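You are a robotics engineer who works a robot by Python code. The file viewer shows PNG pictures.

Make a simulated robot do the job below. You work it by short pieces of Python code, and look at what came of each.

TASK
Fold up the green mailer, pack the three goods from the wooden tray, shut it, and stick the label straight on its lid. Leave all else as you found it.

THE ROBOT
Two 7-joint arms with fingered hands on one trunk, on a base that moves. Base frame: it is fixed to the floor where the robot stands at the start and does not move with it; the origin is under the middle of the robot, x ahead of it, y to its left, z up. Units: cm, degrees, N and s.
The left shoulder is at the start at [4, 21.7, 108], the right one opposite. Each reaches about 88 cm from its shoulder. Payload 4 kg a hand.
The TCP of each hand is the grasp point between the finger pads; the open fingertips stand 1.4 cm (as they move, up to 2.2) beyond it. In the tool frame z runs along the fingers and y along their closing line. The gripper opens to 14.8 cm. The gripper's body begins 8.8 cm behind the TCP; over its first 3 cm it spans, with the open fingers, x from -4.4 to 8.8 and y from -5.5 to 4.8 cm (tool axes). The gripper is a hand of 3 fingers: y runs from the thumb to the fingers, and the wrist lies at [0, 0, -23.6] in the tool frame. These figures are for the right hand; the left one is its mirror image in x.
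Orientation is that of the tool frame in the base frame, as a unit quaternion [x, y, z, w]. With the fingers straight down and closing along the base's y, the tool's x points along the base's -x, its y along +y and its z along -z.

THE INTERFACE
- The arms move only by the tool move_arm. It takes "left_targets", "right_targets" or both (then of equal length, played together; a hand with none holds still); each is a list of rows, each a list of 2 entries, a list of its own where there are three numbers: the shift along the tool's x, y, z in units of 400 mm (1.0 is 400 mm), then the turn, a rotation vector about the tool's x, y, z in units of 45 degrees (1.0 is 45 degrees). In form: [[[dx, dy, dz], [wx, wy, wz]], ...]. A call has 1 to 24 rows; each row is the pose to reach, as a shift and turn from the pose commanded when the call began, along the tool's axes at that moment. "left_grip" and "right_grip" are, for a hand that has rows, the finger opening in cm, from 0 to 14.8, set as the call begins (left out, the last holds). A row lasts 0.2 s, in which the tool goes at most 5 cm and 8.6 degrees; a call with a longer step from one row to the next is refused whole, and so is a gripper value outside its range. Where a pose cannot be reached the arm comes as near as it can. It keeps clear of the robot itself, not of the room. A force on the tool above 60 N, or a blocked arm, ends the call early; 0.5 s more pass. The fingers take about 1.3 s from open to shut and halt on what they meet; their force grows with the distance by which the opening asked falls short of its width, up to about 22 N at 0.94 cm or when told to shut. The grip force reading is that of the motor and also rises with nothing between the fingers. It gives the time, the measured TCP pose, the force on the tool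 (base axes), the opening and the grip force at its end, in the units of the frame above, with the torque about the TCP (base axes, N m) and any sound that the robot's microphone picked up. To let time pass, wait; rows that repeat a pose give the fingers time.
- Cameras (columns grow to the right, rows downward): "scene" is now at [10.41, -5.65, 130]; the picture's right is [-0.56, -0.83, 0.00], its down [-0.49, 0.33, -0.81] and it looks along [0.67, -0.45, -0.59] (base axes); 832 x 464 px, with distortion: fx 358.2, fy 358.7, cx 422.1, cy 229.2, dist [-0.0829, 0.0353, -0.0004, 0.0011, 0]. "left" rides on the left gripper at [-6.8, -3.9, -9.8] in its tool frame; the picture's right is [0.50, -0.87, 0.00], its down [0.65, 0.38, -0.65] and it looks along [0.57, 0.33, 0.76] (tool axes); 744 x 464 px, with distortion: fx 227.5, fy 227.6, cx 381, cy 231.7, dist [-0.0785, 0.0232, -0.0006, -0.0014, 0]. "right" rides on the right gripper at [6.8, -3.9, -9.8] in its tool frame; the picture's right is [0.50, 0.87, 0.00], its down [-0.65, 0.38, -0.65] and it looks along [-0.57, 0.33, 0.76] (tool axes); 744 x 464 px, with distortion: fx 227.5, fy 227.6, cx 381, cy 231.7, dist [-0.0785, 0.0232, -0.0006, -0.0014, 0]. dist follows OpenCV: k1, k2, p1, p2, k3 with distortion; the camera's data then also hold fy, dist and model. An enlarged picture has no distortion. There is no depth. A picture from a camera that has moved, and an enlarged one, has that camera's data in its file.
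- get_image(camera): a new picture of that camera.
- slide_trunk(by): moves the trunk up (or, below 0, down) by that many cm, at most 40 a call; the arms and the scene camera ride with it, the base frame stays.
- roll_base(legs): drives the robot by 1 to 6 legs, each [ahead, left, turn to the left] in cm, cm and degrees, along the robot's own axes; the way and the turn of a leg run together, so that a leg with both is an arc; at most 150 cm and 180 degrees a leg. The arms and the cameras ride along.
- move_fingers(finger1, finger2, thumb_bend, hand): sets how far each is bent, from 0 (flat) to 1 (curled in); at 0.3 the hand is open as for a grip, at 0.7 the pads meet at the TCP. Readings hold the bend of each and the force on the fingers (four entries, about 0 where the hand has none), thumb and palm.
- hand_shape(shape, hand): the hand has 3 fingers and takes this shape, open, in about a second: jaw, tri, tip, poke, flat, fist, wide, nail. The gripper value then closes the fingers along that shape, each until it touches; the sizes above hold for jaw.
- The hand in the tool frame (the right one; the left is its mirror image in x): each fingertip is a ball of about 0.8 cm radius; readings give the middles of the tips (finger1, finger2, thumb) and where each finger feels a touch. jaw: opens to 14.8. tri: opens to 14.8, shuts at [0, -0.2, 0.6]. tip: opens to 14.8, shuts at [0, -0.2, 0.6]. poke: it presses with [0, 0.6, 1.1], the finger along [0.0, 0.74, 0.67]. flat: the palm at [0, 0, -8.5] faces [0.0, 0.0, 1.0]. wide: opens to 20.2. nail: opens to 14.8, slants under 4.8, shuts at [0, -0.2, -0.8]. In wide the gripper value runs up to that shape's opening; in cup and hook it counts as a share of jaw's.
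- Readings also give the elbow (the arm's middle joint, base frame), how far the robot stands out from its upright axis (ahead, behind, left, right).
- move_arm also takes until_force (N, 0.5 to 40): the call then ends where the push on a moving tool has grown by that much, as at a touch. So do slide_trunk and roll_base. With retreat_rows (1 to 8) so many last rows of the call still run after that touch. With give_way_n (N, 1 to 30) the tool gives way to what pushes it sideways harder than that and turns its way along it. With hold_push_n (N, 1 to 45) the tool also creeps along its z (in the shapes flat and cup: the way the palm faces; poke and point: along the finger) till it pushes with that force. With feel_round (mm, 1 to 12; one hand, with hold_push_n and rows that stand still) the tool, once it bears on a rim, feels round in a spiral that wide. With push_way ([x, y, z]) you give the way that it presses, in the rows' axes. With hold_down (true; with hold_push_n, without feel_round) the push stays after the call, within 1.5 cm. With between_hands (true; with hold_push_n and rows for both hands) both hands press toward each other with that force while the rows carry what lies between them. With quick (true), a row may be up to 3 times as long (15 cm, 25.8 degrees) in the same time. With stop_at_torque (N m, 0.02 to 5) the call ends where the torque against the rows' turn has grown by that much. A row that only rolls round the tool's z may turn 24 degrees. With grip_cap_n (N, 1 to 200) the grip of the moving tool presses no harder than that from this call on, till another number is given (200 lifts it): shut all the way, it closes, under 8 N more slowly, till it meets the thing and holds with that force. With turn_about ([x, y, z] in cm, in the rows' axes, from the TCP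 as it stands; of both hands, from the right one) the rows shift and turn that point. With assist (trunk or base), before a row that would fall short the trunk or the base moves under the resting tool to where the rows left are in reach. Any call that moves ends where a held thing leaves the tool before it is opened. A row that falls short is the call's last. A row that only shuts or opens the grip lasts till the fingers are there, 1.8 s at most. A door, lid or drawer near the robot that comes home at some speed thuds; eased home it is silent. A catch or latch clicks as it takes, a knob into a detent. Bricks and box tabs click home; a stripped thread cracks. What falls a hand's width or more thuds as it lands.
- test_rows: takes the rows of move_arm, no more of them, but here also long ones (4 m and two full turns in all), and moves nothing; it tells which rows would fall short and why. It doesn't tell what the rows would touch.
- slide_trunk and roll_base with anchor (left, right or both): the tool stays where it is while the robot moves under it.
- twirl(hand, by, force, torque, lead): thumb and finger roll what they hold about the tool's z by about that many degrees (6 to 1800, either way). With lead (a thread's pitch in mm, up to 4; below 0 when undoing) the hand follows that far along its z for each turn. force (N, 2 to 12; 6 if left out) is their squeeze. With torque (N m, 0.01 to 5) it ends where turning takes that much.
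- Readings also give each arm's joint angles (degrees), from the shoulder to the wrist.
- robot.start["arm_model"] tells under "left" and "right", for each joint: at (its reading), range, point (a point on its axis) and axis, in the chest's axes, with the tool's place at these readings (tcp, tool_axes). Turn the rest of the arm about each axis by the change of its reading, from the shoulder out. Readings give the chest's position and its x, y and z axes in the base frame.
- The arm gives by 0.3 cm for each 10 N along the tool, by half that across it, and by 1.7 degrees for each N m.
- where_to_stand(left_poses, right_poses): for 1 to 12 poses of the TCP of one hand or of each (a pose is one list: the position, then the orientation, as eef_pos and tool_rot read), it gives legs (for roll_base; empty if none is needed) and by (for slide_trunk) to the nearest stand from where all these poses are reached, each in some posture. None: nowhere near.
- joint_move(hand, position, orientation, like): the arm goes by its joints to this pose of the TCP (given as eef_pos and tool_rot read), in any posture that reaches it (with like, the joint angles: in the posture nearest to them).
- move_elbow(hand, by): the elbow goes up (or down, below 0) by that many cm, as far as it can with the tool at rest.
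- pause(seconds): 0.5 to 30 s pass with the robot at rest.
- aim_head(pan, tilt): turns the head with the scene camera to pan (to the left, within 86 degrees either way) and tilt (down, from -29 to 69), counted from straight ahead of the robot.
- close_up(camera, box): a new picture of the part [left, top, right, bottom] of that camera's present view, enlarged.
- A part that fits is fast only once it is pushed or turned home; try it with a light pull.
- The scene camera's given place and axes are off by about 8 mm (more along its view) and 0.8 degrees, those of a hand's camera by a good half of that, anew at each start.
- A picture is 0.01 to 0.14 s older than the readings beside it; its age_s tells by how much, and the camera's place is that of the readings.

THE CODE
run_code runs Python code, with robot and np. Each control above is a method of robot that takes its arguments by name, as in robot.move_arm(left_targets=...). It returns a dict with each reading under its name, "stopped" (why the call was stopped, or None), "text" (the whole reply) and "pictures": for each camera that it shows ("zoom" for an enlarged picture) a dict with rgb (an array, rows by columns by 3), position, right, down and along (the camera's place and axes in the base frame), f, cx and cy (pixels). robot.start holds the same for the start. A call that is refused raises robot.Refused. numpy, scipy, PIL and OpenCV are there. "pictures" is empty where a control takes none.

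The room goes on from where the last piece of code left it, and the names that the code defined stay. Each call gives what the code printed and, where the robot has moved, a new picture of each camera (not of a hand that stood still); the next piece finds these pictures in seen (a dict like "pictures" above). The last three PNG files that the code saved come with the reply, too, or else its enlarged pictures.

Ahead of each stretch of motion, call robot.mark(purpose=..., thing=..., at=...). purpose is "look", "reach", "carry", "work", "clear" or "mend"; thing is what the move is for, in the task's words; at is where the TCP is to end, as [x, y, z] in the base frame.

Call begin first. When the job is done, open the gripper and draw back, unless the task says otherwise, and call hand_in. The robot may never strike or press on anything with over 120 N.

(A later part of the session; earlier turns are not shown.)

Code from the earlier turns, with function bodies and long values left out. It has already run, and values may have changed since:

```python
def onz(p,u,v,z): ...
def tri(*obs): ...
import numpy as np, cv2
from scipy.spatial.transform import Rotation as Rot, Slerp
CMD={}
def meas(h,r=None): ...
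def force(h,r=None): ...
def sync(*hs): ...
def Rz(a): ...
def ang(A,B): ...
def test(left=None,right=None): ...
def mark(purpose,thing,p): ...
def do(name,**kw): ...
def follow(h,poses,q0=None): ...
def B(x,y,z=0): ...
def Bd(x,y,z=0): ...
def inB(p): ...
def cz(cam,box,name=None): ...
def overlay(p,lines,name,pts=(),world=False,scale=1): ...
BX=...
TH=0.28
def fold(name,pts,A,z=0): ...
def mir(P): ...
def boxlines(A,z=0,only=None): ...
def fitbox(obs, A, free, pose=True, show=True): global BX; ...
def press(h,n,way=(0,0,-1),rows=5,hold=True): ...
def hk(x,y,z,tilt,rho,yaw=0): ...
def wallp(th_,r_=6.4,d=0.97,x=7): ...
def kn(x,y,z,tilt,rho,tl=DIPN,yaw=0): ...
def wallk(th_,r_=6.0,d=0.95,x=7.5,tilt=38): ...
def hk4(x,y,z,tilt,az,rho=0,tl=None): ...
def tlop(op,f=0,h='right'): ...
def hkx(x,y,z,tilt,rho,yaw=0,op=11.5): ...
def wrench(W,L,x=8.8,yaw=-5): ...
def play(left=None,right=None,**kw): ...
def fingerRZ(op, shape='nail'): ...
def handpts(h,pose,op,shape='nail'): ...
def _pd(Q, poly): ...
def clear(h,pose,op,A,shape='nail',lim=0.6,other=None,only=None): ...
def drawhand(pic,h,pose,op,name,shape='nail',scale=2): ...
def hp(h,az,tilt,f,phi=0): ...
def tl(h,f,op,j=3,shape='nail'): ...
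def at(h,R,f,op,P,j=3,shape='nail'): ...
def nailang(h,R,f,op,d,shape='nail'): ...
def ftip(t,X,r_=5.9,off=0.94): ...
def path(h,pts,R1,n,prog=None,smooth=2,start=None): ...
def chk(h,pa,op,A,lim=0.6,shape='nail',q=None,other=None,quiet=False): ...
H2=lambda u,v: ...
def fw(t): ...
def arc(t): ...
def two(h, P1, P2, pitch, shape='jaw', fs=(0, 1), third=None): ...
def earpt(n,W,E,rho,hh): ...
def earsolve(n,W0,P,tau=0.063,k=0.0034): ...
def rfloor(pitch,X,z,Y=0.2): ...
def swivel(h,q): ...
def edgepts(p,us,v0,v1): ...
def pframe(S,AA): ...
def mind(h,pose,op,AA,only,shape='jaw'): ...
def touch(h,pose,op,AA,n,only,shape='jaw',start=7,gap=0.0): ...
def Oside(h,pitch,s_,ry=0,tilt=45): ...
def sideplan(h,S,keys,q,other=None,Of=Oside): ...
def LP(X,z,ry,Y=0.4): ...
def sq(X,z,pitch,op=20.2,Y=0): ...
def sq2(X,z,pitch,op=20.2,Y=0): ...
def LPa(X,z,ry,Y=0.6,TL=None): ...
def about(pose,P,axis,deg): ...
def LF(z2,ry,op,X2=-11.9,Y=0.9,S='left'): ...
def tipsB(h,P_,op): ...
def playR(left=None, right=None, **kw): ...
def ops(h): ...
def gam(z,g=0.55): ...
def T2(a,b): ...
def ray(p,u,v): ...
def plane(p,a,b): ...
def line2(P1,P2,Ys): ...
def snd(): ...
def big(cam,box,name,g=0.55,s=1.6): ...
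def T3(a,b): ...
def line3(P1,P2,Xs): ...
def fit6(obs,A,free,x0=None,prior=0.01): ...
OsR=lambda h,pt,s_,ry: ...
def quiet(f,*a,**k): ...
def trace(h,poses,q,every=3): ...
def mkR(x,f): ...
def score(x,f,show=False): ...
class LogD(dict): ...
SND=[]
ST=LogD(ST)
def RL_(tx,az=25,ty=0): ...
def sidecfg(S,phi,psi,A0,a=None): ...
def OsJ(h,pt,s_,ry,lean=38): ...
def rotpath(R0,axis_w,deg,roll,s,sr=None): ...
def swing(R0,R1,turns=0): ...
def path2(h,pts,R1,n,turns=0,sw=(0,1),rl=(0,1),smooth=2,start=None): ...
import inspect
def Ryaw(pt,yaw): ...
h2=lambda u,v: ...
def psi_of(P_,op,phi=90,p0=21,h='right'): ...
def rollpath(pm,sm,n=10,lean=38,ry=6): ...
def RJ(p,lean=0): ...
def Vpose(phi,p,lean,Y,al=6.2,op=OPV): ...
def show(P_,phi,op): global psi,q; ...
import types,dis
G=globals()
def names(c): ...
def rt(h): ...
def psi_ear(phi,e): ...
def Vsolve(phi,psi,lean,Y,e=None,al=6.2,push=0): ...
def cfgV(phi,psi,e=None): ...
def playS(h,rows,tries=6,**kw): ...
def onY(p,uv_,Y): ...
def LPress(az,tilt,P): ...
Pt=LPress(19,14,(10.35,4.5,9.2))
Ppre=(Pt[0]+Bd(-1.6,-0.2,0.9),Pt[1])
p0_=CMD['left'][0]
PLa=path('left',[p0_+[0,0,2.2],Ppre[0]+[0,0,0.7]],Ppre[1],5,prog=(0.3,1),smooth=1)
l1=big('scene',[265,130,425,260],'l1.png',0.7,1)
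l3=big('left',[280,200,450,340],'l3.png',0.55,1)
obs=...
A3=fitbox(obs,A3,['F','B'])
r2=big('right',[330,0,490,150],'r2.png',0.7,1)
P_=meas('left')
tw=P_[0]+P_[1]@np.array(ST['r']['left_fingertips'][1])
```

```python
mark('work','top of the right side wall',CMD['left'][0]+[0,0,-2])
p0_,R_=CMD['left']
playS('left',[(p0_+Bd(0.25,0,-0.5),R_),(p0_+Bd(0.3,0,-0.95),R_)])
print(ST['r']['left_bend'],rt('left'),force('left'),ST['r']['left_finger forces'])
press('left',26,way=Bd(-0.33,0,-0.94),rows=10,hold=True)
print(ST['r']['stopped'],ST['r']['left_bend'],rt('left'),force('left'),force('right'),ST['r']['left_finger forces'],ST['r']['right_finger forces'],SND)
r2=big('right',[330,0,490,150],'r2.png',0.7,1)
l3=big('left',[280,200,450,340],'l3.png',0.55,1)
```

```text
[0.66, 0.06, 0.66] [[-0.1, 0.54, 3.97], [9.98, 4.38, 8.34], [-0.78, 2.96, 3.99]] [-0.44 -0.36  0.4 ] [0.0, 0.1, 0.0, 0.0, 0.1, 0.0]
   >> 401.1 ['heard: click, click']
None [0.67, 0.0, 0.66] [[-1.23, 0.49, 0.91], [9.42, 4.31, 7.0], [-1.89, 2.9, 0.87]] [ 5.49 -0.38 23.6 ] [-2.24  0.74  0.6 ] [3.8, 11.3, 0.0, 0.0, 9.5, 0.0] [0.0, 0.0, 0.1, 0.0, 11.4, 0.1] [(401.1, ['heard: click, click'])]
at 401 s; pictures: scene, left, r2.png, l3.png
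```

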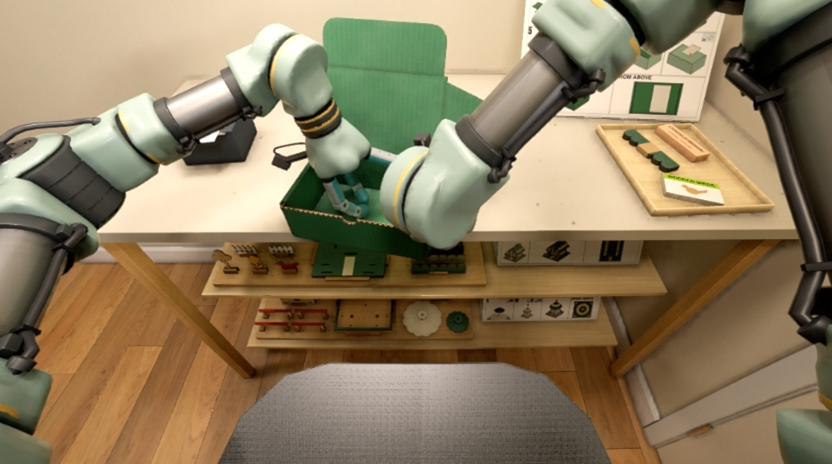

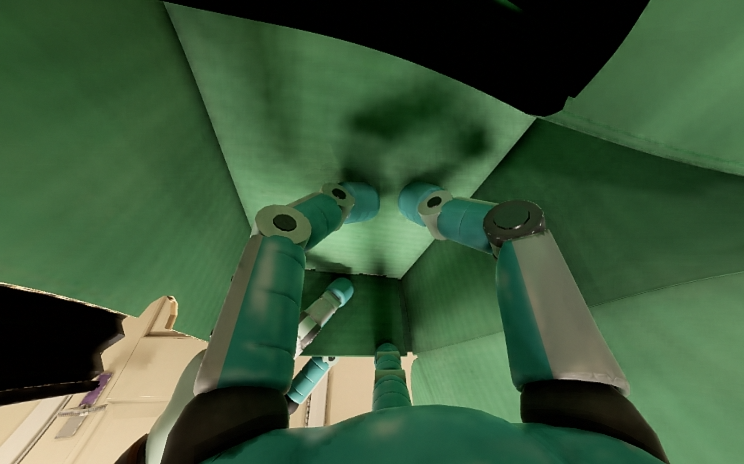

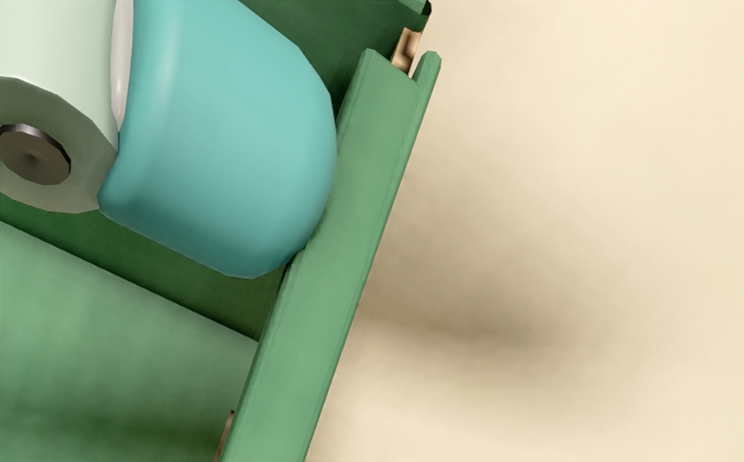

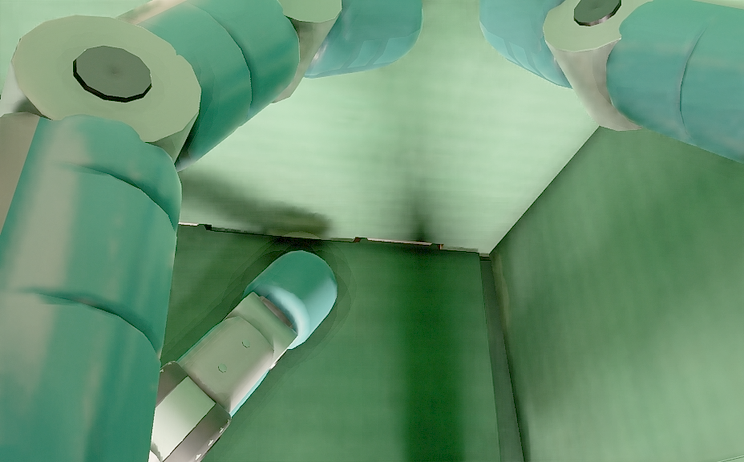

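```python
A=dict(A3,sR=90,aR=88,bR=92,eFR=90,eBR=90)
print(inB(CMD['left'][0]).round(2),inB(meas('left')[0]).round(2),ST['r']['stands out'] if 'stands out' in ST['r'] else '')
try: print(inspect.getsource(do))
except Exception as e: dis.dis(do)
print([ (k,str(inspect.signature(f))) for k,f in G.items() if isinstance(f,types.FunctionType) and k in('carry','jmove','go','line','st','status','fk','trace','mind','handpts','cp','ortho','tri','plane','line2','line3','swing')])
```

```text
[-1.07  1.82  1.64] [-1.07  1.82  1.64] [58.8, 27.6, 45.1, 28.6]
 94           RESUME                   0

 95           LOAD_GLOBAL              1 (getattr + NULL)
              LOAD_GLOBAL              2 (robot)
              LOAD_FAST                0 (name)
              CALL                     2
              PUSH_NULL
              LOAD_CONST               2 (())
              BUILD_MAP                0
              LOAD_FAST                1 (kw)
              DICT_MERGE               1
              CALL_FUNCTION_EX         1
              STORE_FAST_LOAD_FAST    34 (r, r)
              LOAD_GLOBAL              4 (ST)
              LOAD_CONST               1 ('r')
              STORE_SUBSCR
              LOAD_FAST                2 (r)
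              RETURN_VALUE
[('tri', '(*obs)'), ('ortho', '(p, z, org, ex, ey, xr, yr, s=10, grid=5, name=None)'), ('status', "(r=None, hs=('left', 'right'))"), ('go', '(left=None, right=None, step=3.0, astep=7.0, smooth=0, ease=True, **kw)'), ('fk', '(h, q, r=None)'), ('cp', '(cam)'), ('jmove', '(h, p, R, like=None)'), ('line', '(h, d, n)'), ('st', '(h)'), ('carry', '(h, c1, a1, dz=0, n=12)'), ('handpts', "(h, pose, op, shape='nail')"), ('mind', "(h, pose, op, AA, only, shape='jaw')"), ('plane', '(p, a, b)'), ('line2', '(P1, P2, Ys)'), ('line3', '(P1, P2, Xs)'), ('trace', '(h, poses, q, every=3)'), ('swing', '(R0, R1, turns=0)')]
at 401 s; pictures: none, as the robot has not moved
```

```python
Rpin=RL_(10,25)
PLb=[(B(-1.4,1.7,3.0),CMD['left'][1])]+path('left',[B(-2,1.0,4.4),B(-3,0,4.8)],Rpin,3,start=(B(-1.4,1.7,3.0),CMD['left'][1]),smooth=0)
mark('clear','green mailer',PLb[-1][0])
playS('left',PLb,lg=0)
print(force('left'),force('right'),ST['r']['left_bend'],ST['r']['right_finger forces']);sync('left');print(inB(CMD['left'][0]).round(2))
l3=big('left',[280,200,450,340],'l3.png',0.55,1)
m1=cz('scene',[230,0,720,320],'m1.png');overlay(m1,boxlines(A),'o1.png',scale=1)
```

```text
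[ 0.37  0.66 -0.2 ] [ 0.35 -0.54  1.1 ] [0.69, 0.21, 0.7] [0.1, 0.0, 0.0, 0.0, 13.5, 0.0]
[-3.21  0.2   3.62]
at 403 s; pictures: scene, left, l3.png, m1.png, o1.png
```

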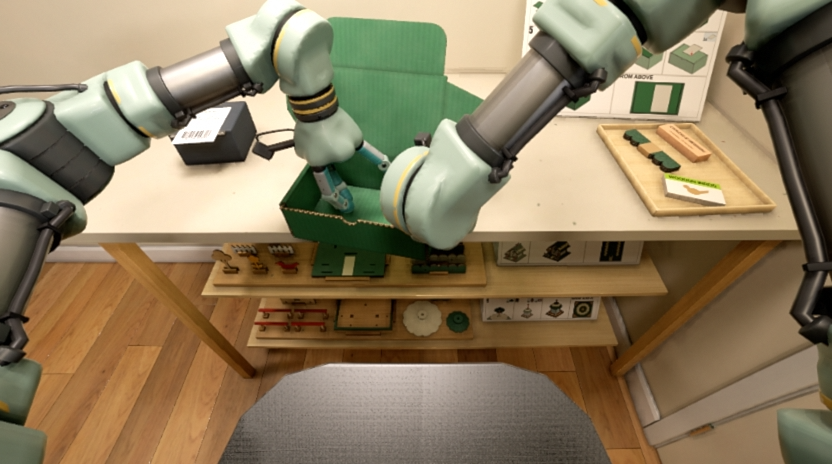

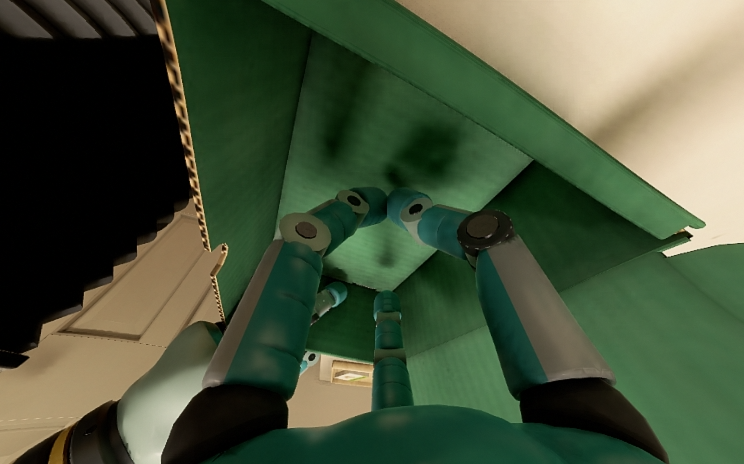

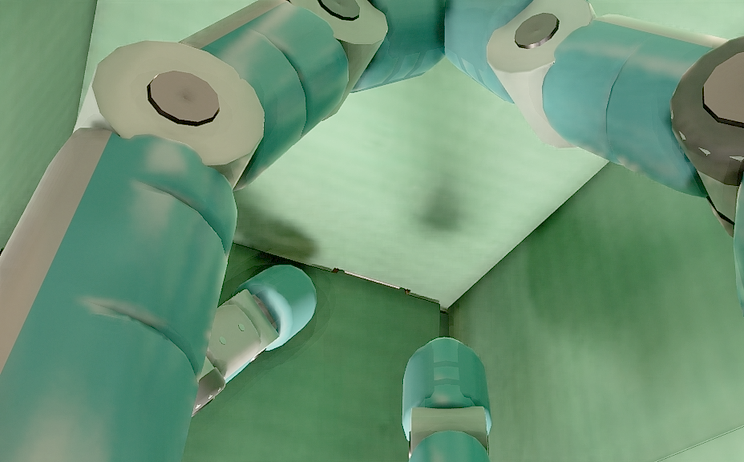

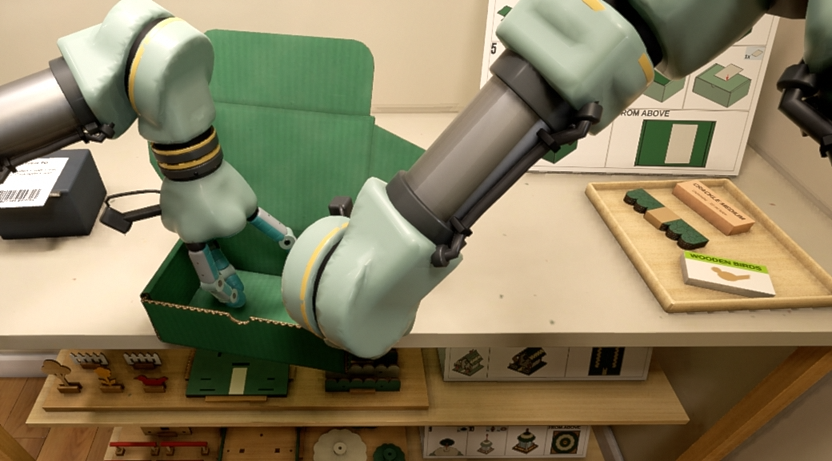

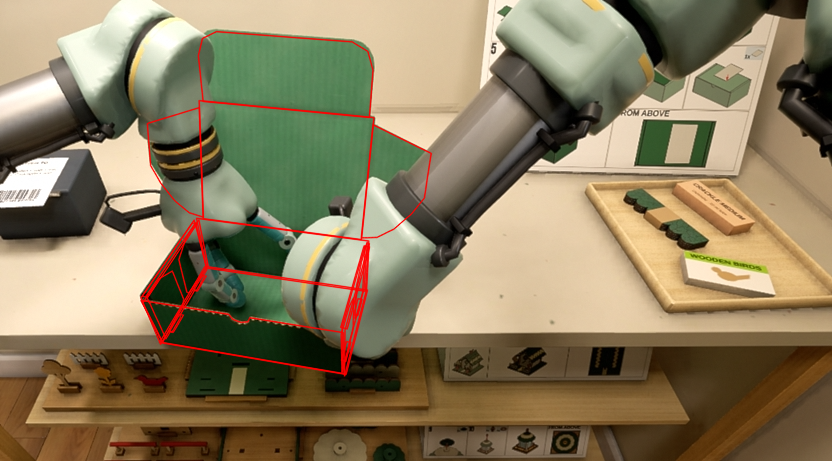

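```python
pR=meas('right')
mark('carry','green mailer',pR[0]+[0,11,0])
do('roll_base',legs=[[11,0,0]])
print(ST['r']['stopped'],ST['r']['robot x, y, heading'],force('left'),force('right'),ST['r']['left_bend'],ST['r']['right_finger forces'])
sync('left');sync('right')
dd=meas('right')[0]-pR[0];print(dd,ang(pR[1],meas('right')[1]))
BX['c']=BX['c']+np.array([dd[0],dd[1],0])
m1=cz('scene',[230,0,720,320],'m1.png');overlay(m1,boxlines(A),'o1.png',scale=2)
```

```text
None [13.86, -60.1, 6.0] [ 0.15  0.49 -0.3 ] [0.44 0.36 1.7 ] [0.69, 0.46, 0.7] [0.0, 0.1, 0.1, 0.0, 13.3, 0.0]
[ 0.16 11.26 -0.03] 0.10821162097031889
at 405 s; pictures: scene, right, left, m1.png, o1.png
```

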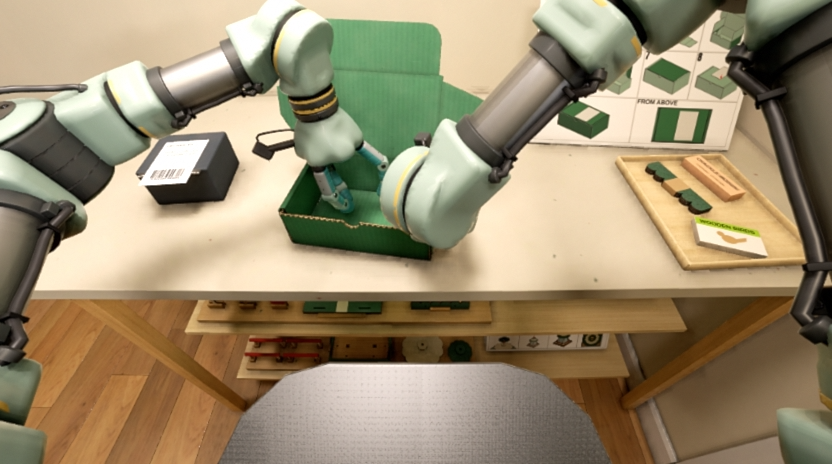

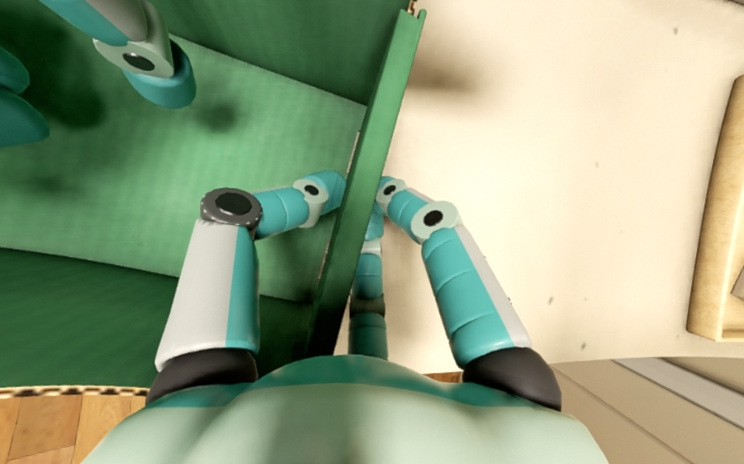

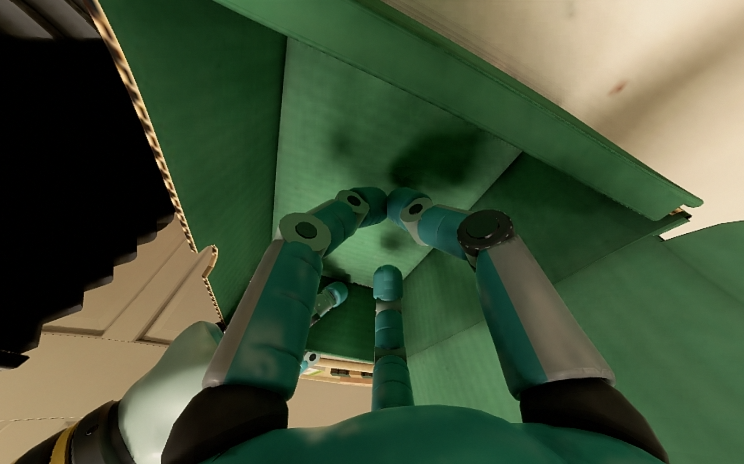

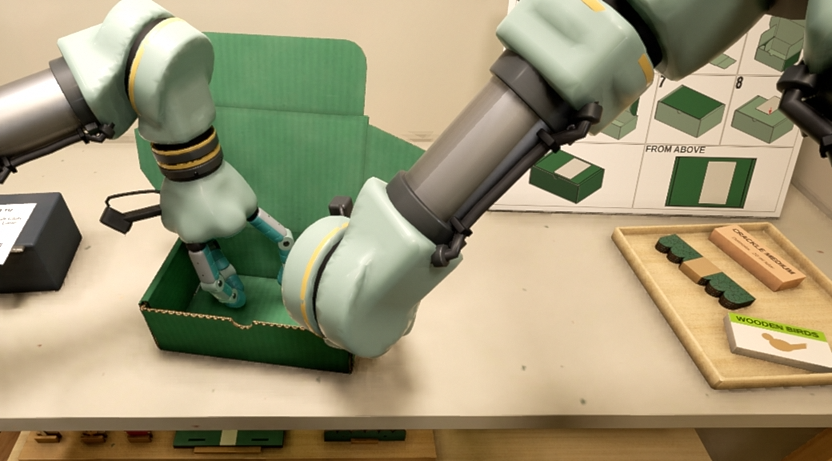

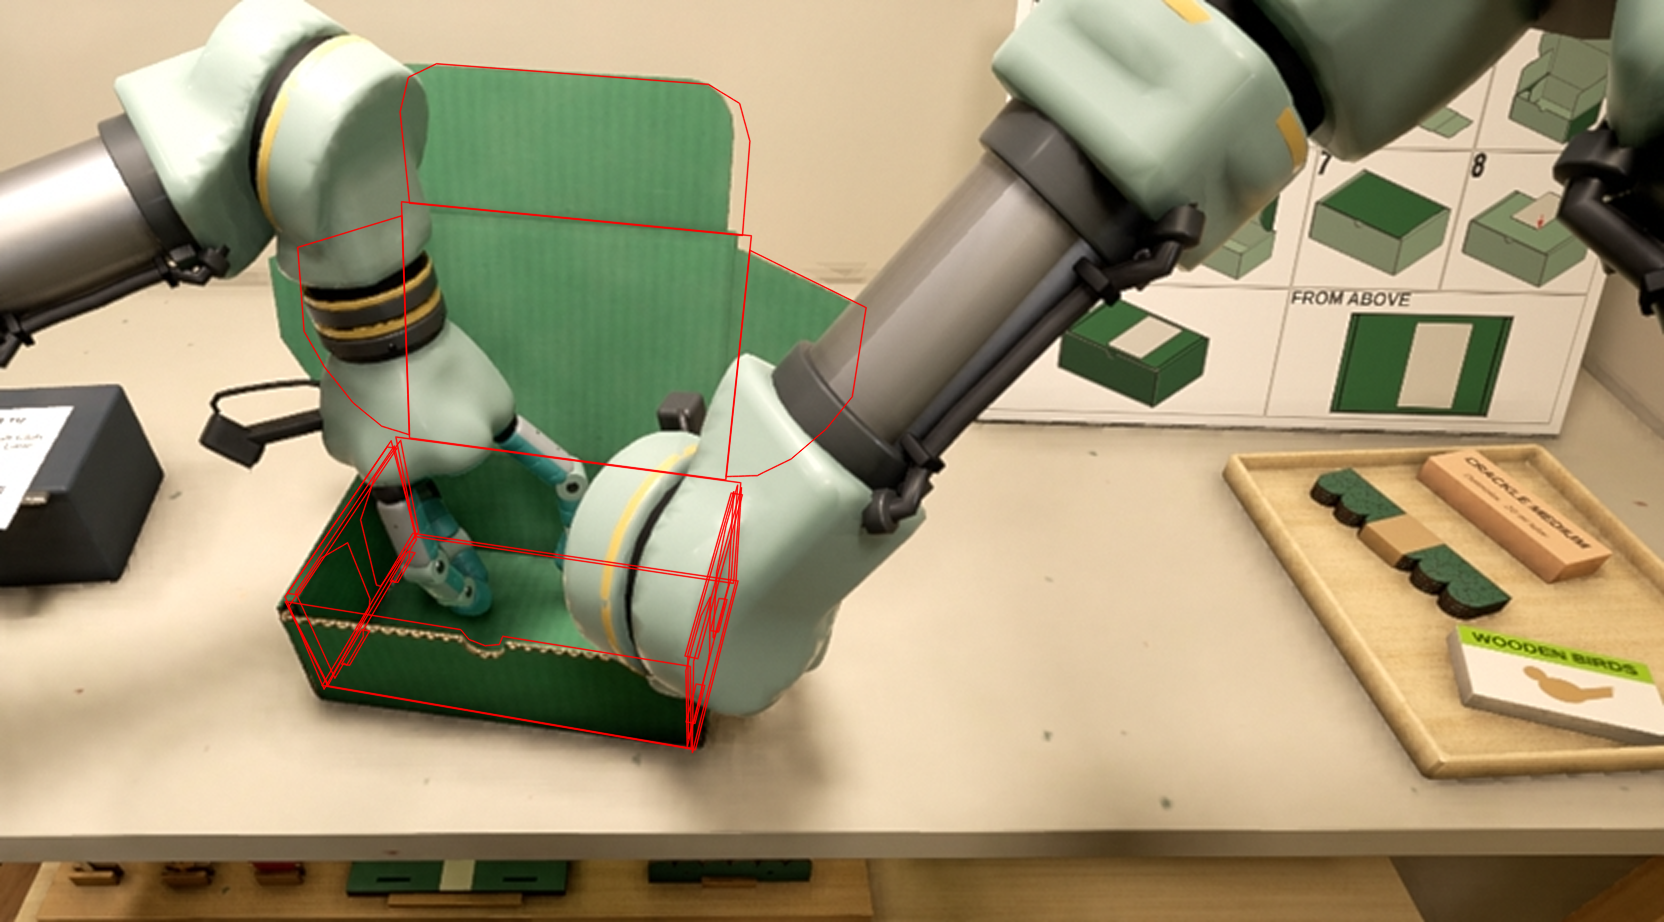

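```python
def fitm(pic,pts,A_,free=(),sc=2):
    f=(lambda u,v:((u+.5)/sc-.5,(v+.5)/sc-.5))
    return fitbox([(pic,p,xy,f(*uv_)) for p,xy,uv_ in pts],A_,list(free))
A=fitm(m1,[('F',(-10.6,-14.02),(283,617)),('F',(1.1,-14.02),(503,645)),('F',(-1.1,-14.02),(461,641)),('base',(10.85,-6.7),(699,741)),('lid',(9.72,27.1),(737,235)),('base',(-10.85,-6.7),(324,694))],A,['lid'])
c0,a0=BX['c'].copy(),BX['a'];c1,a1=np.array([0,41.2,85.3]),0.0
def rigid(pose,u): 
    Q_=Rz((a1-a0)*u);return (c0+(c1-c0)*u+Q_@(pose[0]-c0),Q_@pose[1])
us=[0.1,0.28,0.5,0.72,0.9,1.0]
PRr=[rigid(CMD['right'],u) for u in us];PLl=[rigid(CMD['left'],u) for u in us]
print(test(left=PLl,right=PRr)[:150])
```

```text
pose [-7.92 41.84 -9.28] {'lid': -13.7} res [0.17 0.26 0.29 0.35 0.04 0.35]
every row is in reach
left fingertips at the last pose, as now bent (base frame): [[63.1, -51.9, 88.3], [65.4, -54.5, 88.8], [64.2, -51.3, 88.2]]
righ
at 407 s; pictures: scene, left
```

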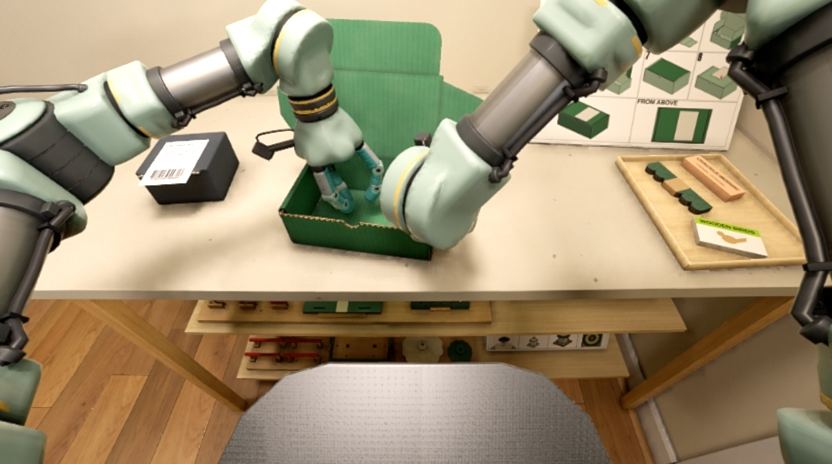

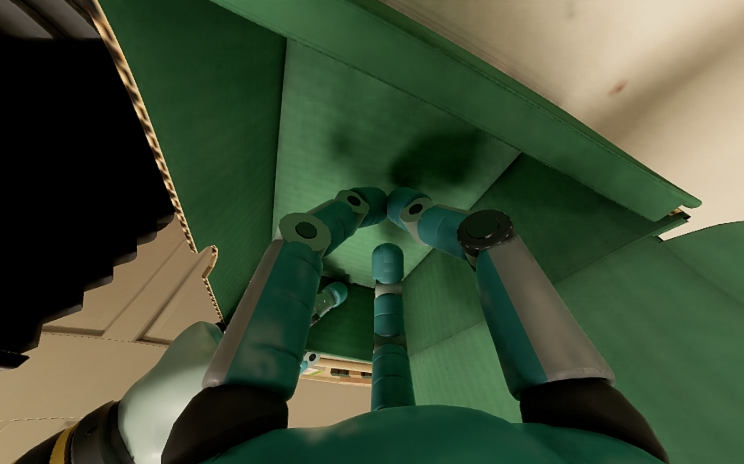

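```python
a1=2.0
PRr=[rigid(CMD['right'],u) for u in us]
l0=CMD['left'];l1_=(B(-2.6,-0.2,3.2),RL_(8,25));sl=Slerp([0,1],Rot.from_matrix([l0[1],l1_[1]]))
PLl=[rigid((l0[0]+(l1_[0]-l0[0])*u,sl(u).as_matrix()),u) for u in us]
mark('carry','green mailer',PRr[-1][0])
playR(left=PLl,right=PRr)
print(ST['r']['stopped'],force('left'),force('right'),ST['r']['left_bend'],ST['r']['right_finger forces'])
BX['c']=c1.copy();BX['a']=0.0
m1=cz('scene',[230,0,720,320],'m1.png');overlay(m1,boxlines(A),'o1.png',scale=2)
```

```text
None [-0.64 -0.34 -0.2 ] [0.41 0.06 1.  ] [0.7, 0.7, 0.7] [0.0, 0.0, 0.0, 0.0, 11.9, 0.0]
at 408 s; pictures: scene, right, left, m1.png, o1.png
```

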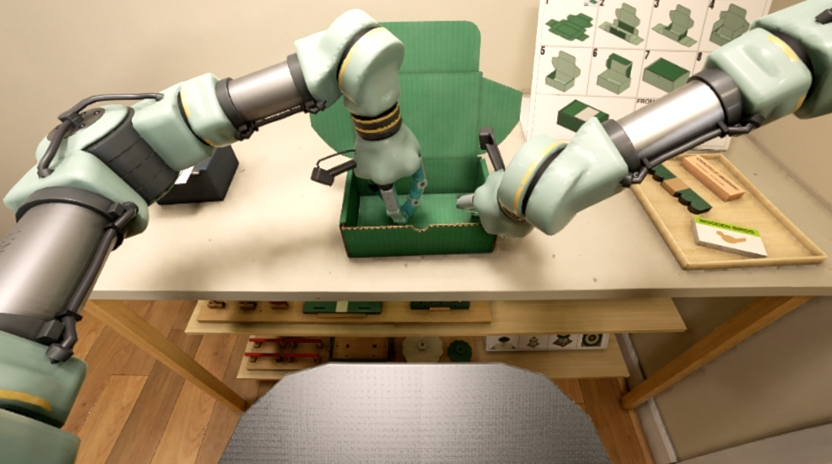

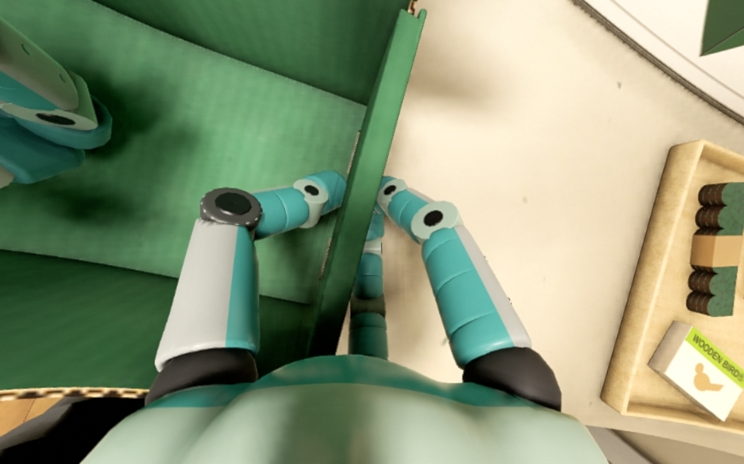

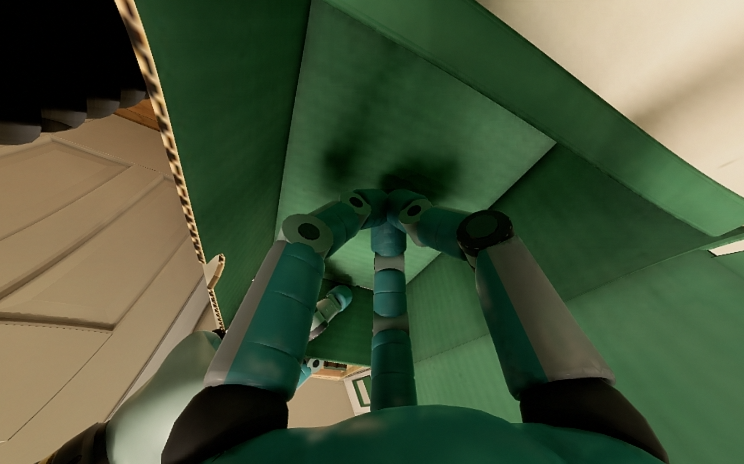

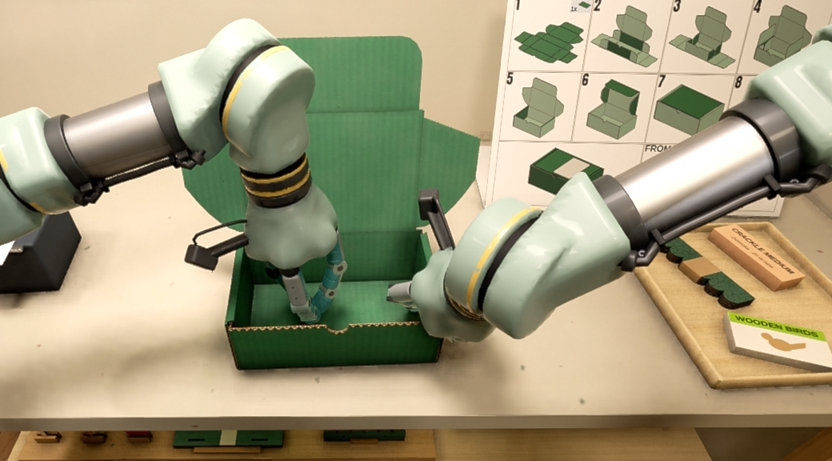

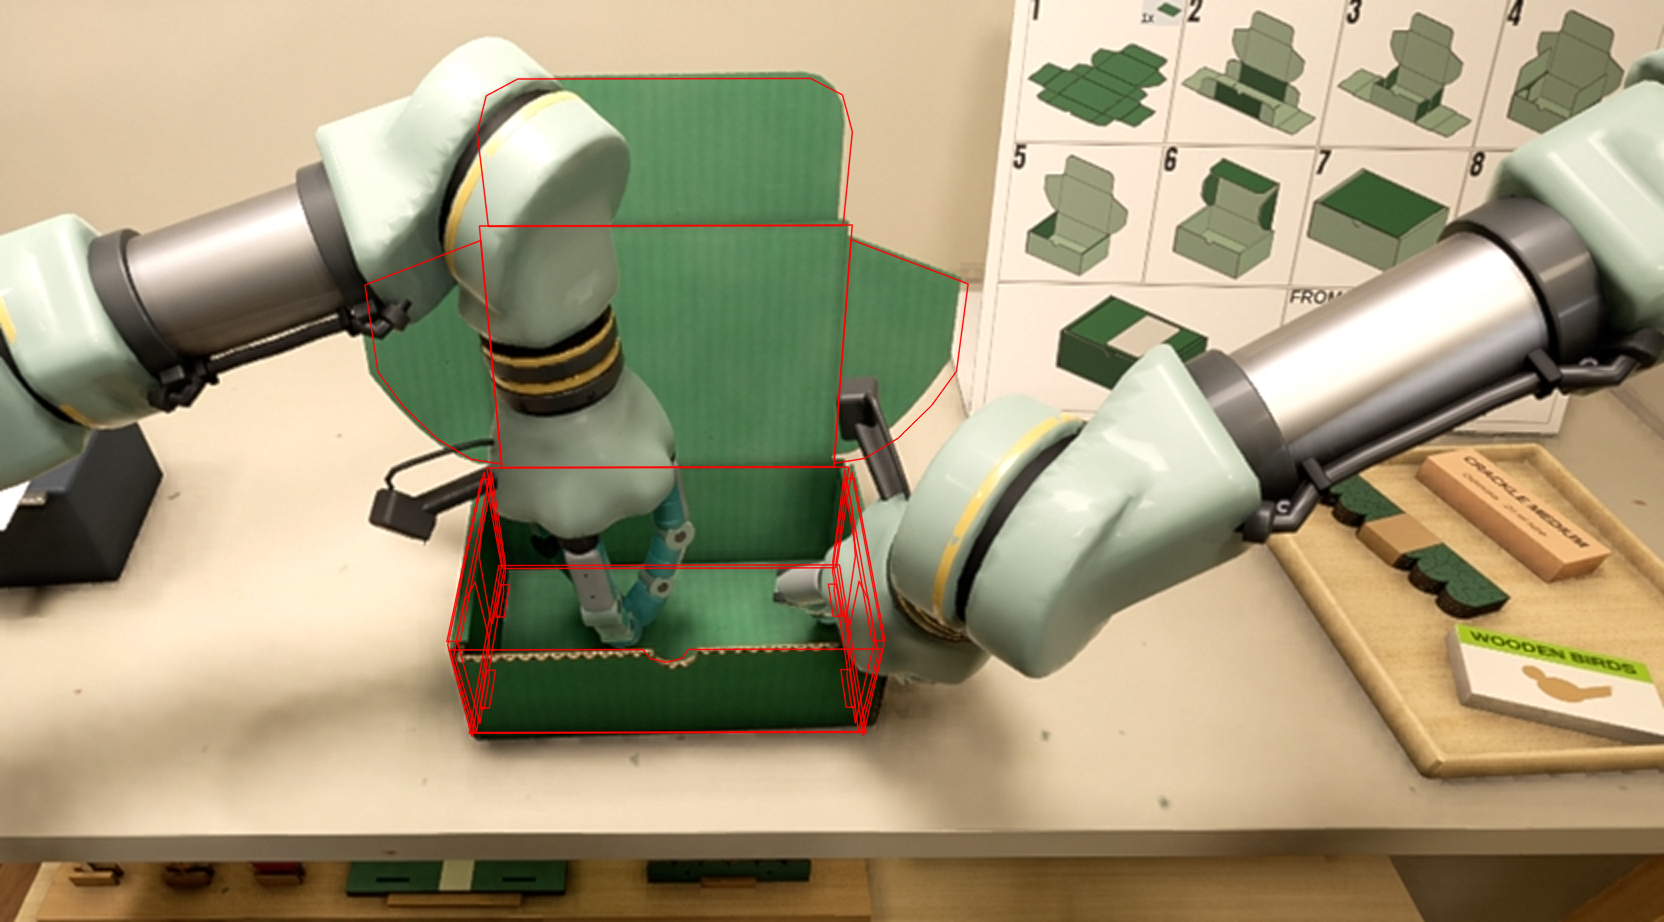

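```python
A=fitm(m1,[('F',(-10.6,-14.02),(455,657)),('F',(1.1,-14.02),(692,651)),('F',(-1.1,-14.02),(648,652)),('base',(10.85,-6.7),(870,720)),('lid',(9.72,27.1),(848,221)),('base',(-10.85,-6.7),(475,733)),('B',(10.6,14.1),(846,460)),('wR',(16.15,24.2),(959,275)),('tuck',(7.0,33.8),(805,73))],A,['lid','tuck','wR'])
g1=big('scene',[620,140,800,275],'g1.png',0.9,2)
g2=big('right',[600,130,744,450],'g2.png',0.9,2)
```

```text
pose [ 0.11 41.33  1.92] {'lid': -10.7, 'tuck': 4.8, 'wR': -6.7} res [0.21 0.26 0.23 0.26 0.09 0.17 0.12 0.08 0.09]
at 408 s; pictures: g1.png, g2.png
```

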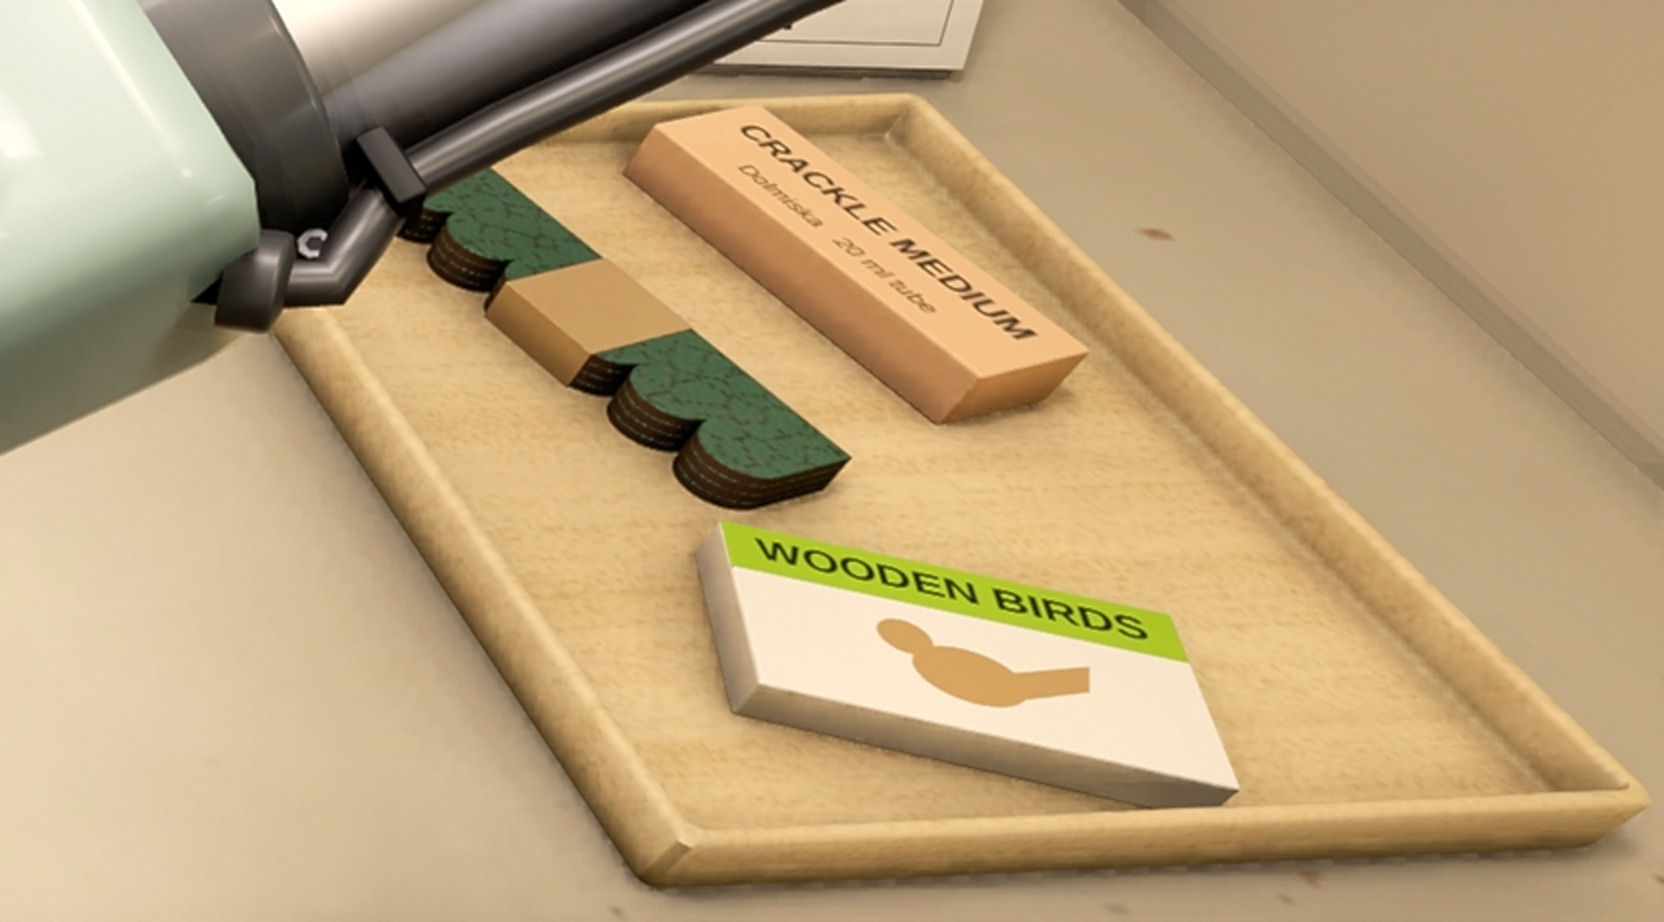

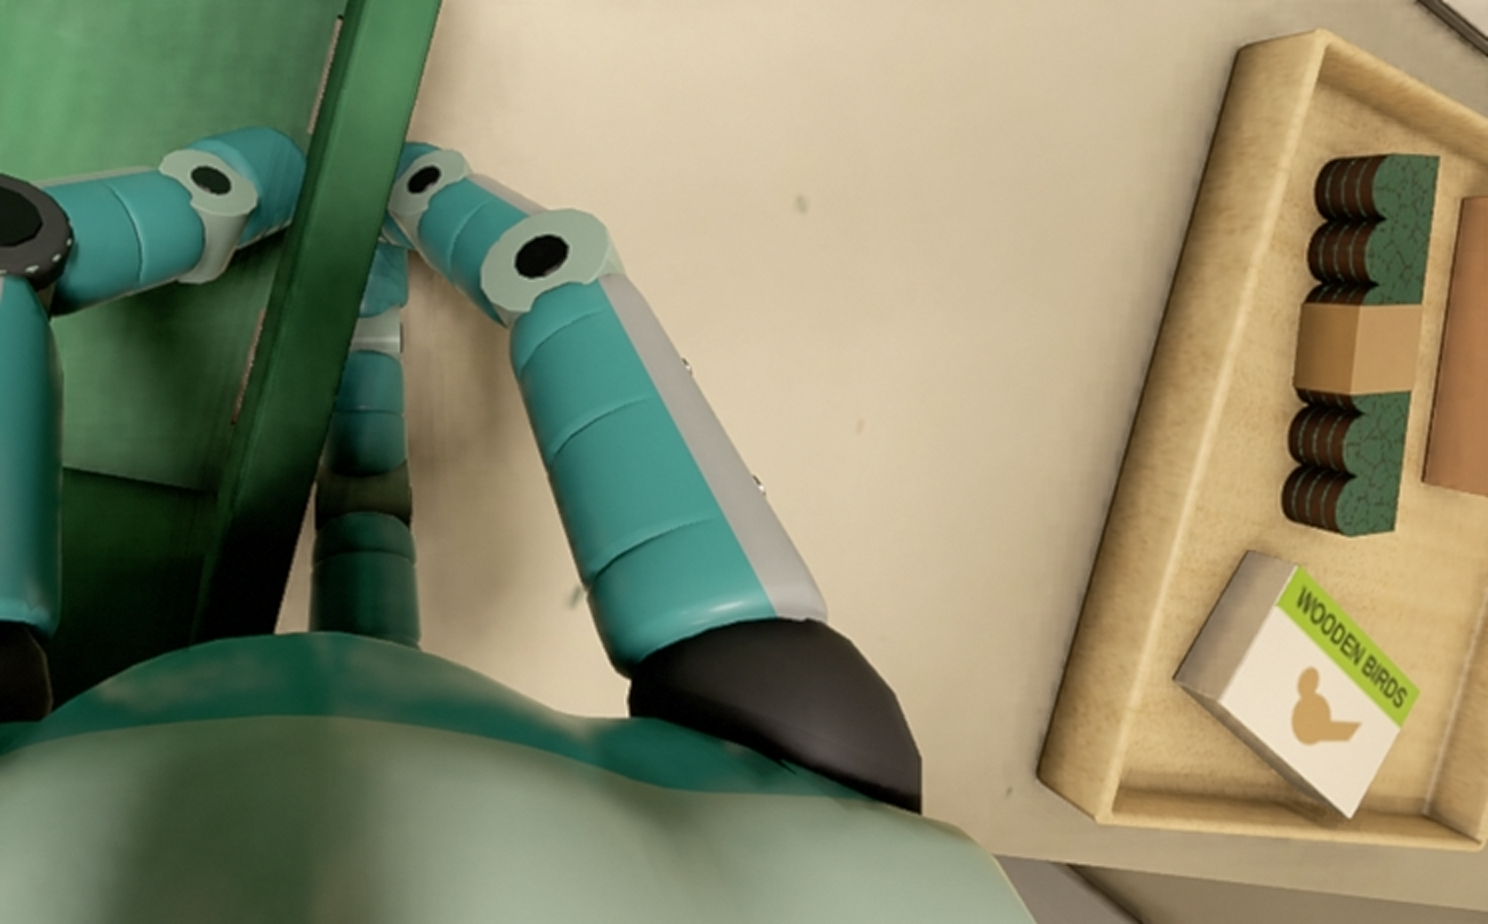

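```python
dis.dis(tri) if False else None
pairs={'birdBL':((722,521),(1298,567)),'birdFL':((758,683),(1220,702)),'birdFR':((1239,791),(1351,817)),'birdBR':((1170,614),(1419,691)),'birdFLbot':((733,711),(1175,680)),
'stripFR':((851,457),(1394,531)),'bandBR':((600,258),(1422,305)),'bandFR':((692,329),(1414,390)),'bandBL':((508,281),(1358,305)),'bandFL':((591,355),(1352,395)),'bandFLbot':((570,386),(1294,385)),'crFLbot':((940,423),(1424,482)),'crBLbot':((624,172),(1463,199)),
'trayFLbot':((645,885),(1040,775)),'trayFLtop':((690,833),(1113,812))}
for k,(a_,b_) in pairs.items():
    try: X_=tri((g1,*h2(*a_)),(g2,*h2(*b_)))
    except Exception as e: X_=tri((g1,h2(*a_)),(g2,h2(*b_)))
    print(k,X_)
```

```text
birdBL (array([45.85, 41.16, 86.55]), [0.14, 0.14])
birdFL (array([43.98, 36.02, 86.57]), [0.11, 0.11])
birdFR (array([53.07, 32.94, 86.54]), [0.07, 0.07])
birdBR (array([54.88, 38.11, 86.54]), [0.12, 0.12])
birdFLbot (array([44.03, 36.04, 85.51]), [0.12, 0.12])
stripFR (array([50.32, 43.43, 86.54]), [0.1, 0.1])
bandBR (array([47.79, 51.19, 86.55]), [0.08, 0.08])
bandFR (array([48.87, 48.35, 86.52]), [0.06, 0.06])
bandBL (array([44.92, 50.32, 86.42]), [0.13, 0.13])
bandFL (array([45.66, 47.3 , 86.53]), [0.07, 0.07])
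bandFLbot (array([45.84, 47.43, 85.26]), [0.11, 0.11])
crFLbot (array([54.78, 45.88, 85.36]), [0.09, 0.09])
crBLbot (array([51.83, 56.58, 85.28]), [0.09, 0.09])
trayFLbot (array([40.03, 31.54, 84.97]), [0.08, 0.08])
trayFLtop (array([40.24, 31.79, 86.64]), [0.03, 0.03])
at 408 s; pictures: none, as the robot has not moved
```

```python
zf=85.32
cb={k:onz(g1,*h2(*v),zf) for k,v in {'FL':(940,423),'BL':(624,172)}.items()}
for zt in (87.0,87.2,87.4):
    ct={k:onz(g1,*h2(*v),zt) for k,v in {'BL':(655,124),'BR':(760,105),'FR':(1088,353),'FL':(975,377)}.items()}
    print(zt,{k:v[:2].round(2).tolist() for k,v in ct.items()},{k:v[:2].round(2).tolist() for k,v in cb.items()})
for nm,p,v in [('strip far',g2,(1439,157)),('strip near',g2,(1394,531))]: print(nm,onz(p,*h2(*v),86.54).round(2))
print([onz(g1,*h2(*v),86.54).round(2) for v in [(851,457),(600,258),(692,329),(508,281),(591,355),(700,440),(760,480)]])
print([onz(g1,*h2(*v),86.7).round(2) for v in [(680,845),(1648,795),(915,95)]],[onz(g1,*h2(*v),zf).round(2) for v in [(888,133),(1548,780)]])
```

```text
87.0 {'BL': [51.86, 56.72], 'BR': [55.37, 57.61], 'FR': [58.2, 46.92], 'FL': [54.72, 46.02]} {'FL': [54.94, 46.06], 'BL': [51.87, 56.67]}
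87.2 {'BL': [51.61, 56.46], 'BR': [55.1, 57.34], 'FR': [57.92, 46.7], 'FL': [54.46, 45.8]} {'FL': [54.94, 46.06], 'BL': [51.87, 56.67]}
87.4 {'BL': [51.37, 56.19], 'BR': [54.84, 57.07], 'FR': [57.65, 46.48], 'FL': [54.2, 45.59]} {'FL': [54.94, 46.06], 'BL': [51.87, 56.67]}
strip far [46.01 55.92 86.54]
strip near [50.05 43.37 86.54]
[array([50.44, 43.57, 86.54]), array([47.89, 51.33, 86.54]), array([48.91, 48.41, 86.54]), array([44.92, 50.37, 86.54]), array([45.73, 47.39, 86.54]), array([46.95, 44.19, 86.54]), array([47.71, 42.76, 86.54])]
[array([39.83, 31.46, 86.7 ]), array([61.92, 32.76, 86.7 ]), array([60.58, 58.49, 86.7 ])] [array([60.67, 58.5 , 85.32]), array([62.  , 34.23, 85.32])]
at 408 s; pictures: none, as the robot has not moved
```

```python
A.update(lid=-15,tuck=8,wR=0,wL=0)
def tuckframe(AA,t=4.7,X=7.3):
    F_=fold('tuck',[(X,27.1+t,-TH/2),(X,28.1+t,-TH/2),(X,27.1+t,-1-TH/2)],AA);return F_[0],F_[1]-F_[0],F_[2]-F_[0]
def Rtuck(AA,yaw=12,pitch=8,lag=0):
    o,d,n=tuckframe(AA);n=Rot.from_rotvec([np.radians(-lag),0,0]).apply(n)
    z=np.array([-1.,0,0]);y=n;R_=np.stack([np.cross(y,z),y,z],1)
    R_=Rot.from_rotvec([0,0,np.radians(-yaw)]).as_matrix()@Rot.from_rotvec([0,np.radians(-pitch),0]).as_matrix()@R_
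    return Rz(BX['a'])@R_
def Ptuck(AA,lag=0,dx=0):
    o,d,n=tuckframe(AA);R_=Rtuck(AA,lag=lag);return (B(*o)-R_@np.array([0,-0.25,0.6])-R_[:,2]*dx,R_)
P0t=Ptuck(A,dx=6.5);print(inB(P0t[0]).round(1),P0t[1].round(2),ang(P0t[1],CMD['right'][1]))
pr=CMD['right'][0]
Pup=[(pr+Bd(*d_),CMD['right'][1]) for d_ in [(0.1,0,0.8),(0.2,-0.2,3.0),(0.3,-0.4,6.0)]]
Pgo=path('right',[pr+Bd(1.5,-0.3,10.5),B(18,4,20),B(17.5,11.5,24),P0t[0]],P0t[1],13,prog=(0.1,0.9),start=Pup[-1],smooth=2)
Ppin=(B(-2.5,-0.3,1.6),CMD['left'][1])
qq=chk('right',Pup+Pgo,[3]*5+[6]*11,A,1.0,'jaw',other=('left',Ppin,0,'jaw'))
TK=[Ptuck(dict(A,tuck=t_),lag=0) for t_ in np.arange(8,121,8)]
qq=chk('right',[Ptuck(A,dx=3),TK[0]],6,A,0.8,'jaw',q=qq)
for P_,t_ in list(zip(TK,np.arange(8,121,8)))[::2]:
    qq,e=follow('right',[P_],qq);print(t_,inB(P_[0]).round(1),qq.round(),round(e,2),{k:v[:2] for k,v in clear('right',P_,0.3,dict(A,tuck=t_),'jaw',1.5,other=('left',Ppin,0,'jaw')).items() if 'tuck' not in k or v[1]!='tip'},clear('left',Ppin,0,dict(A,tuck=t_),'jaw',1.5).get('hand>tuck'))
print(test(right=Pup[2:]+Pgo[1::2]+[TK[0]]+TK[2::2])[:250])
```

```text
[14.2 11.8 24.9] [[-0.1   0.2  -0.97]
 [ 0.24  0.96  0.17]
 [ 0.97 -0.21 -0.14]] 86.15016261750222
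  r 0 [11.9 -0.2  2.8] 0.0 {'f3>eFR': (0.45, 'tip', 'in'), 'f3>eBR': (-0.02, 'tip', 'in'), 'f2>sR': (0.91, 'tip', 'out'), 'f3>sR': (0.26, 'tip', 'in'), 'f3>bR': (-0.39, 'tip', 'out'), 'f2>table': (0.52, 'tip')}
  r 1 [12.  -0.4  5. ] 0.0 {'f3>eFR': (0.35, 'tip', 'in'), 'f3>eBR': (0.08, 'tip', 'in'), 'f3>sR': (0.16, 'tip', 'in'), 'f3>bR': (-0.49, 'tip', 'out')}
  r 2 [12.1 -0.6  8. ] 0.0 {'f3>sR': (0.19, 'tip', 'in'), 'f3>aR': (-0.28, 'tip', 'out'), 'f3>bR': (-0.28, 'tip', 'out')}
  r 8 [16.9  3.  18.3] 1.39 {}
right end q [  91.   45.  -80.   69.  -38.   69. -170.] worst 1.39 elbow [ 45.  23. 109.]
right end q [  90.   39.  -81.   70.  -37.   60. -165.] worst 0.0 elbow [ 42.  26. 108.]
8 [ 7.9 13.1 24. ] [  90.   39.  -81.   70.  -37.   60. -165.] 0.0 {} None
24 [ 7.9 11.8 24.2] [  82.   39.  -64.   75.  -54.   63. -171.] 0.0 {} None
40 [ 7.9 10.5 24. ] [  66.   31.  -31.   83.  -90.   77. -171.] 0.96 {} None
56 [ 7.9  9.3 23.5] [  65.   37.  -36.   94.  -90.   65. -171.] 3.22 {} None
72 [ 7.9  8.3 22.6] [  68.   44.  -47.  104.  -90.   49. -171.] 5.27 {} None
88 [ 7.9  7.6 21.5] [  80.   51.  -70.  111.  -90.   27. -171.] 6.74 {} None
104 [ 7.9  7.2 20.3] [ 115.   42. -129.   89. -136.  -50.  -93.] 0.01 {} None
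120 [ 7.8  7.2 19. ] [ 111.   43. -126.   90. -140.  -49. -108.] 0.0 {} None
right hand would fall short: row 4, 5, 6, 7, 10, 11, 12, 13, 14, 15 (row 4: joint 3, 7 at its end (1 is at the shoulder); short by 1.7 cm and 6.0 degrees; another posture of the arm reaches the last pose; with assist the robot looks for a place from
at 408 s; pictures: scene
```

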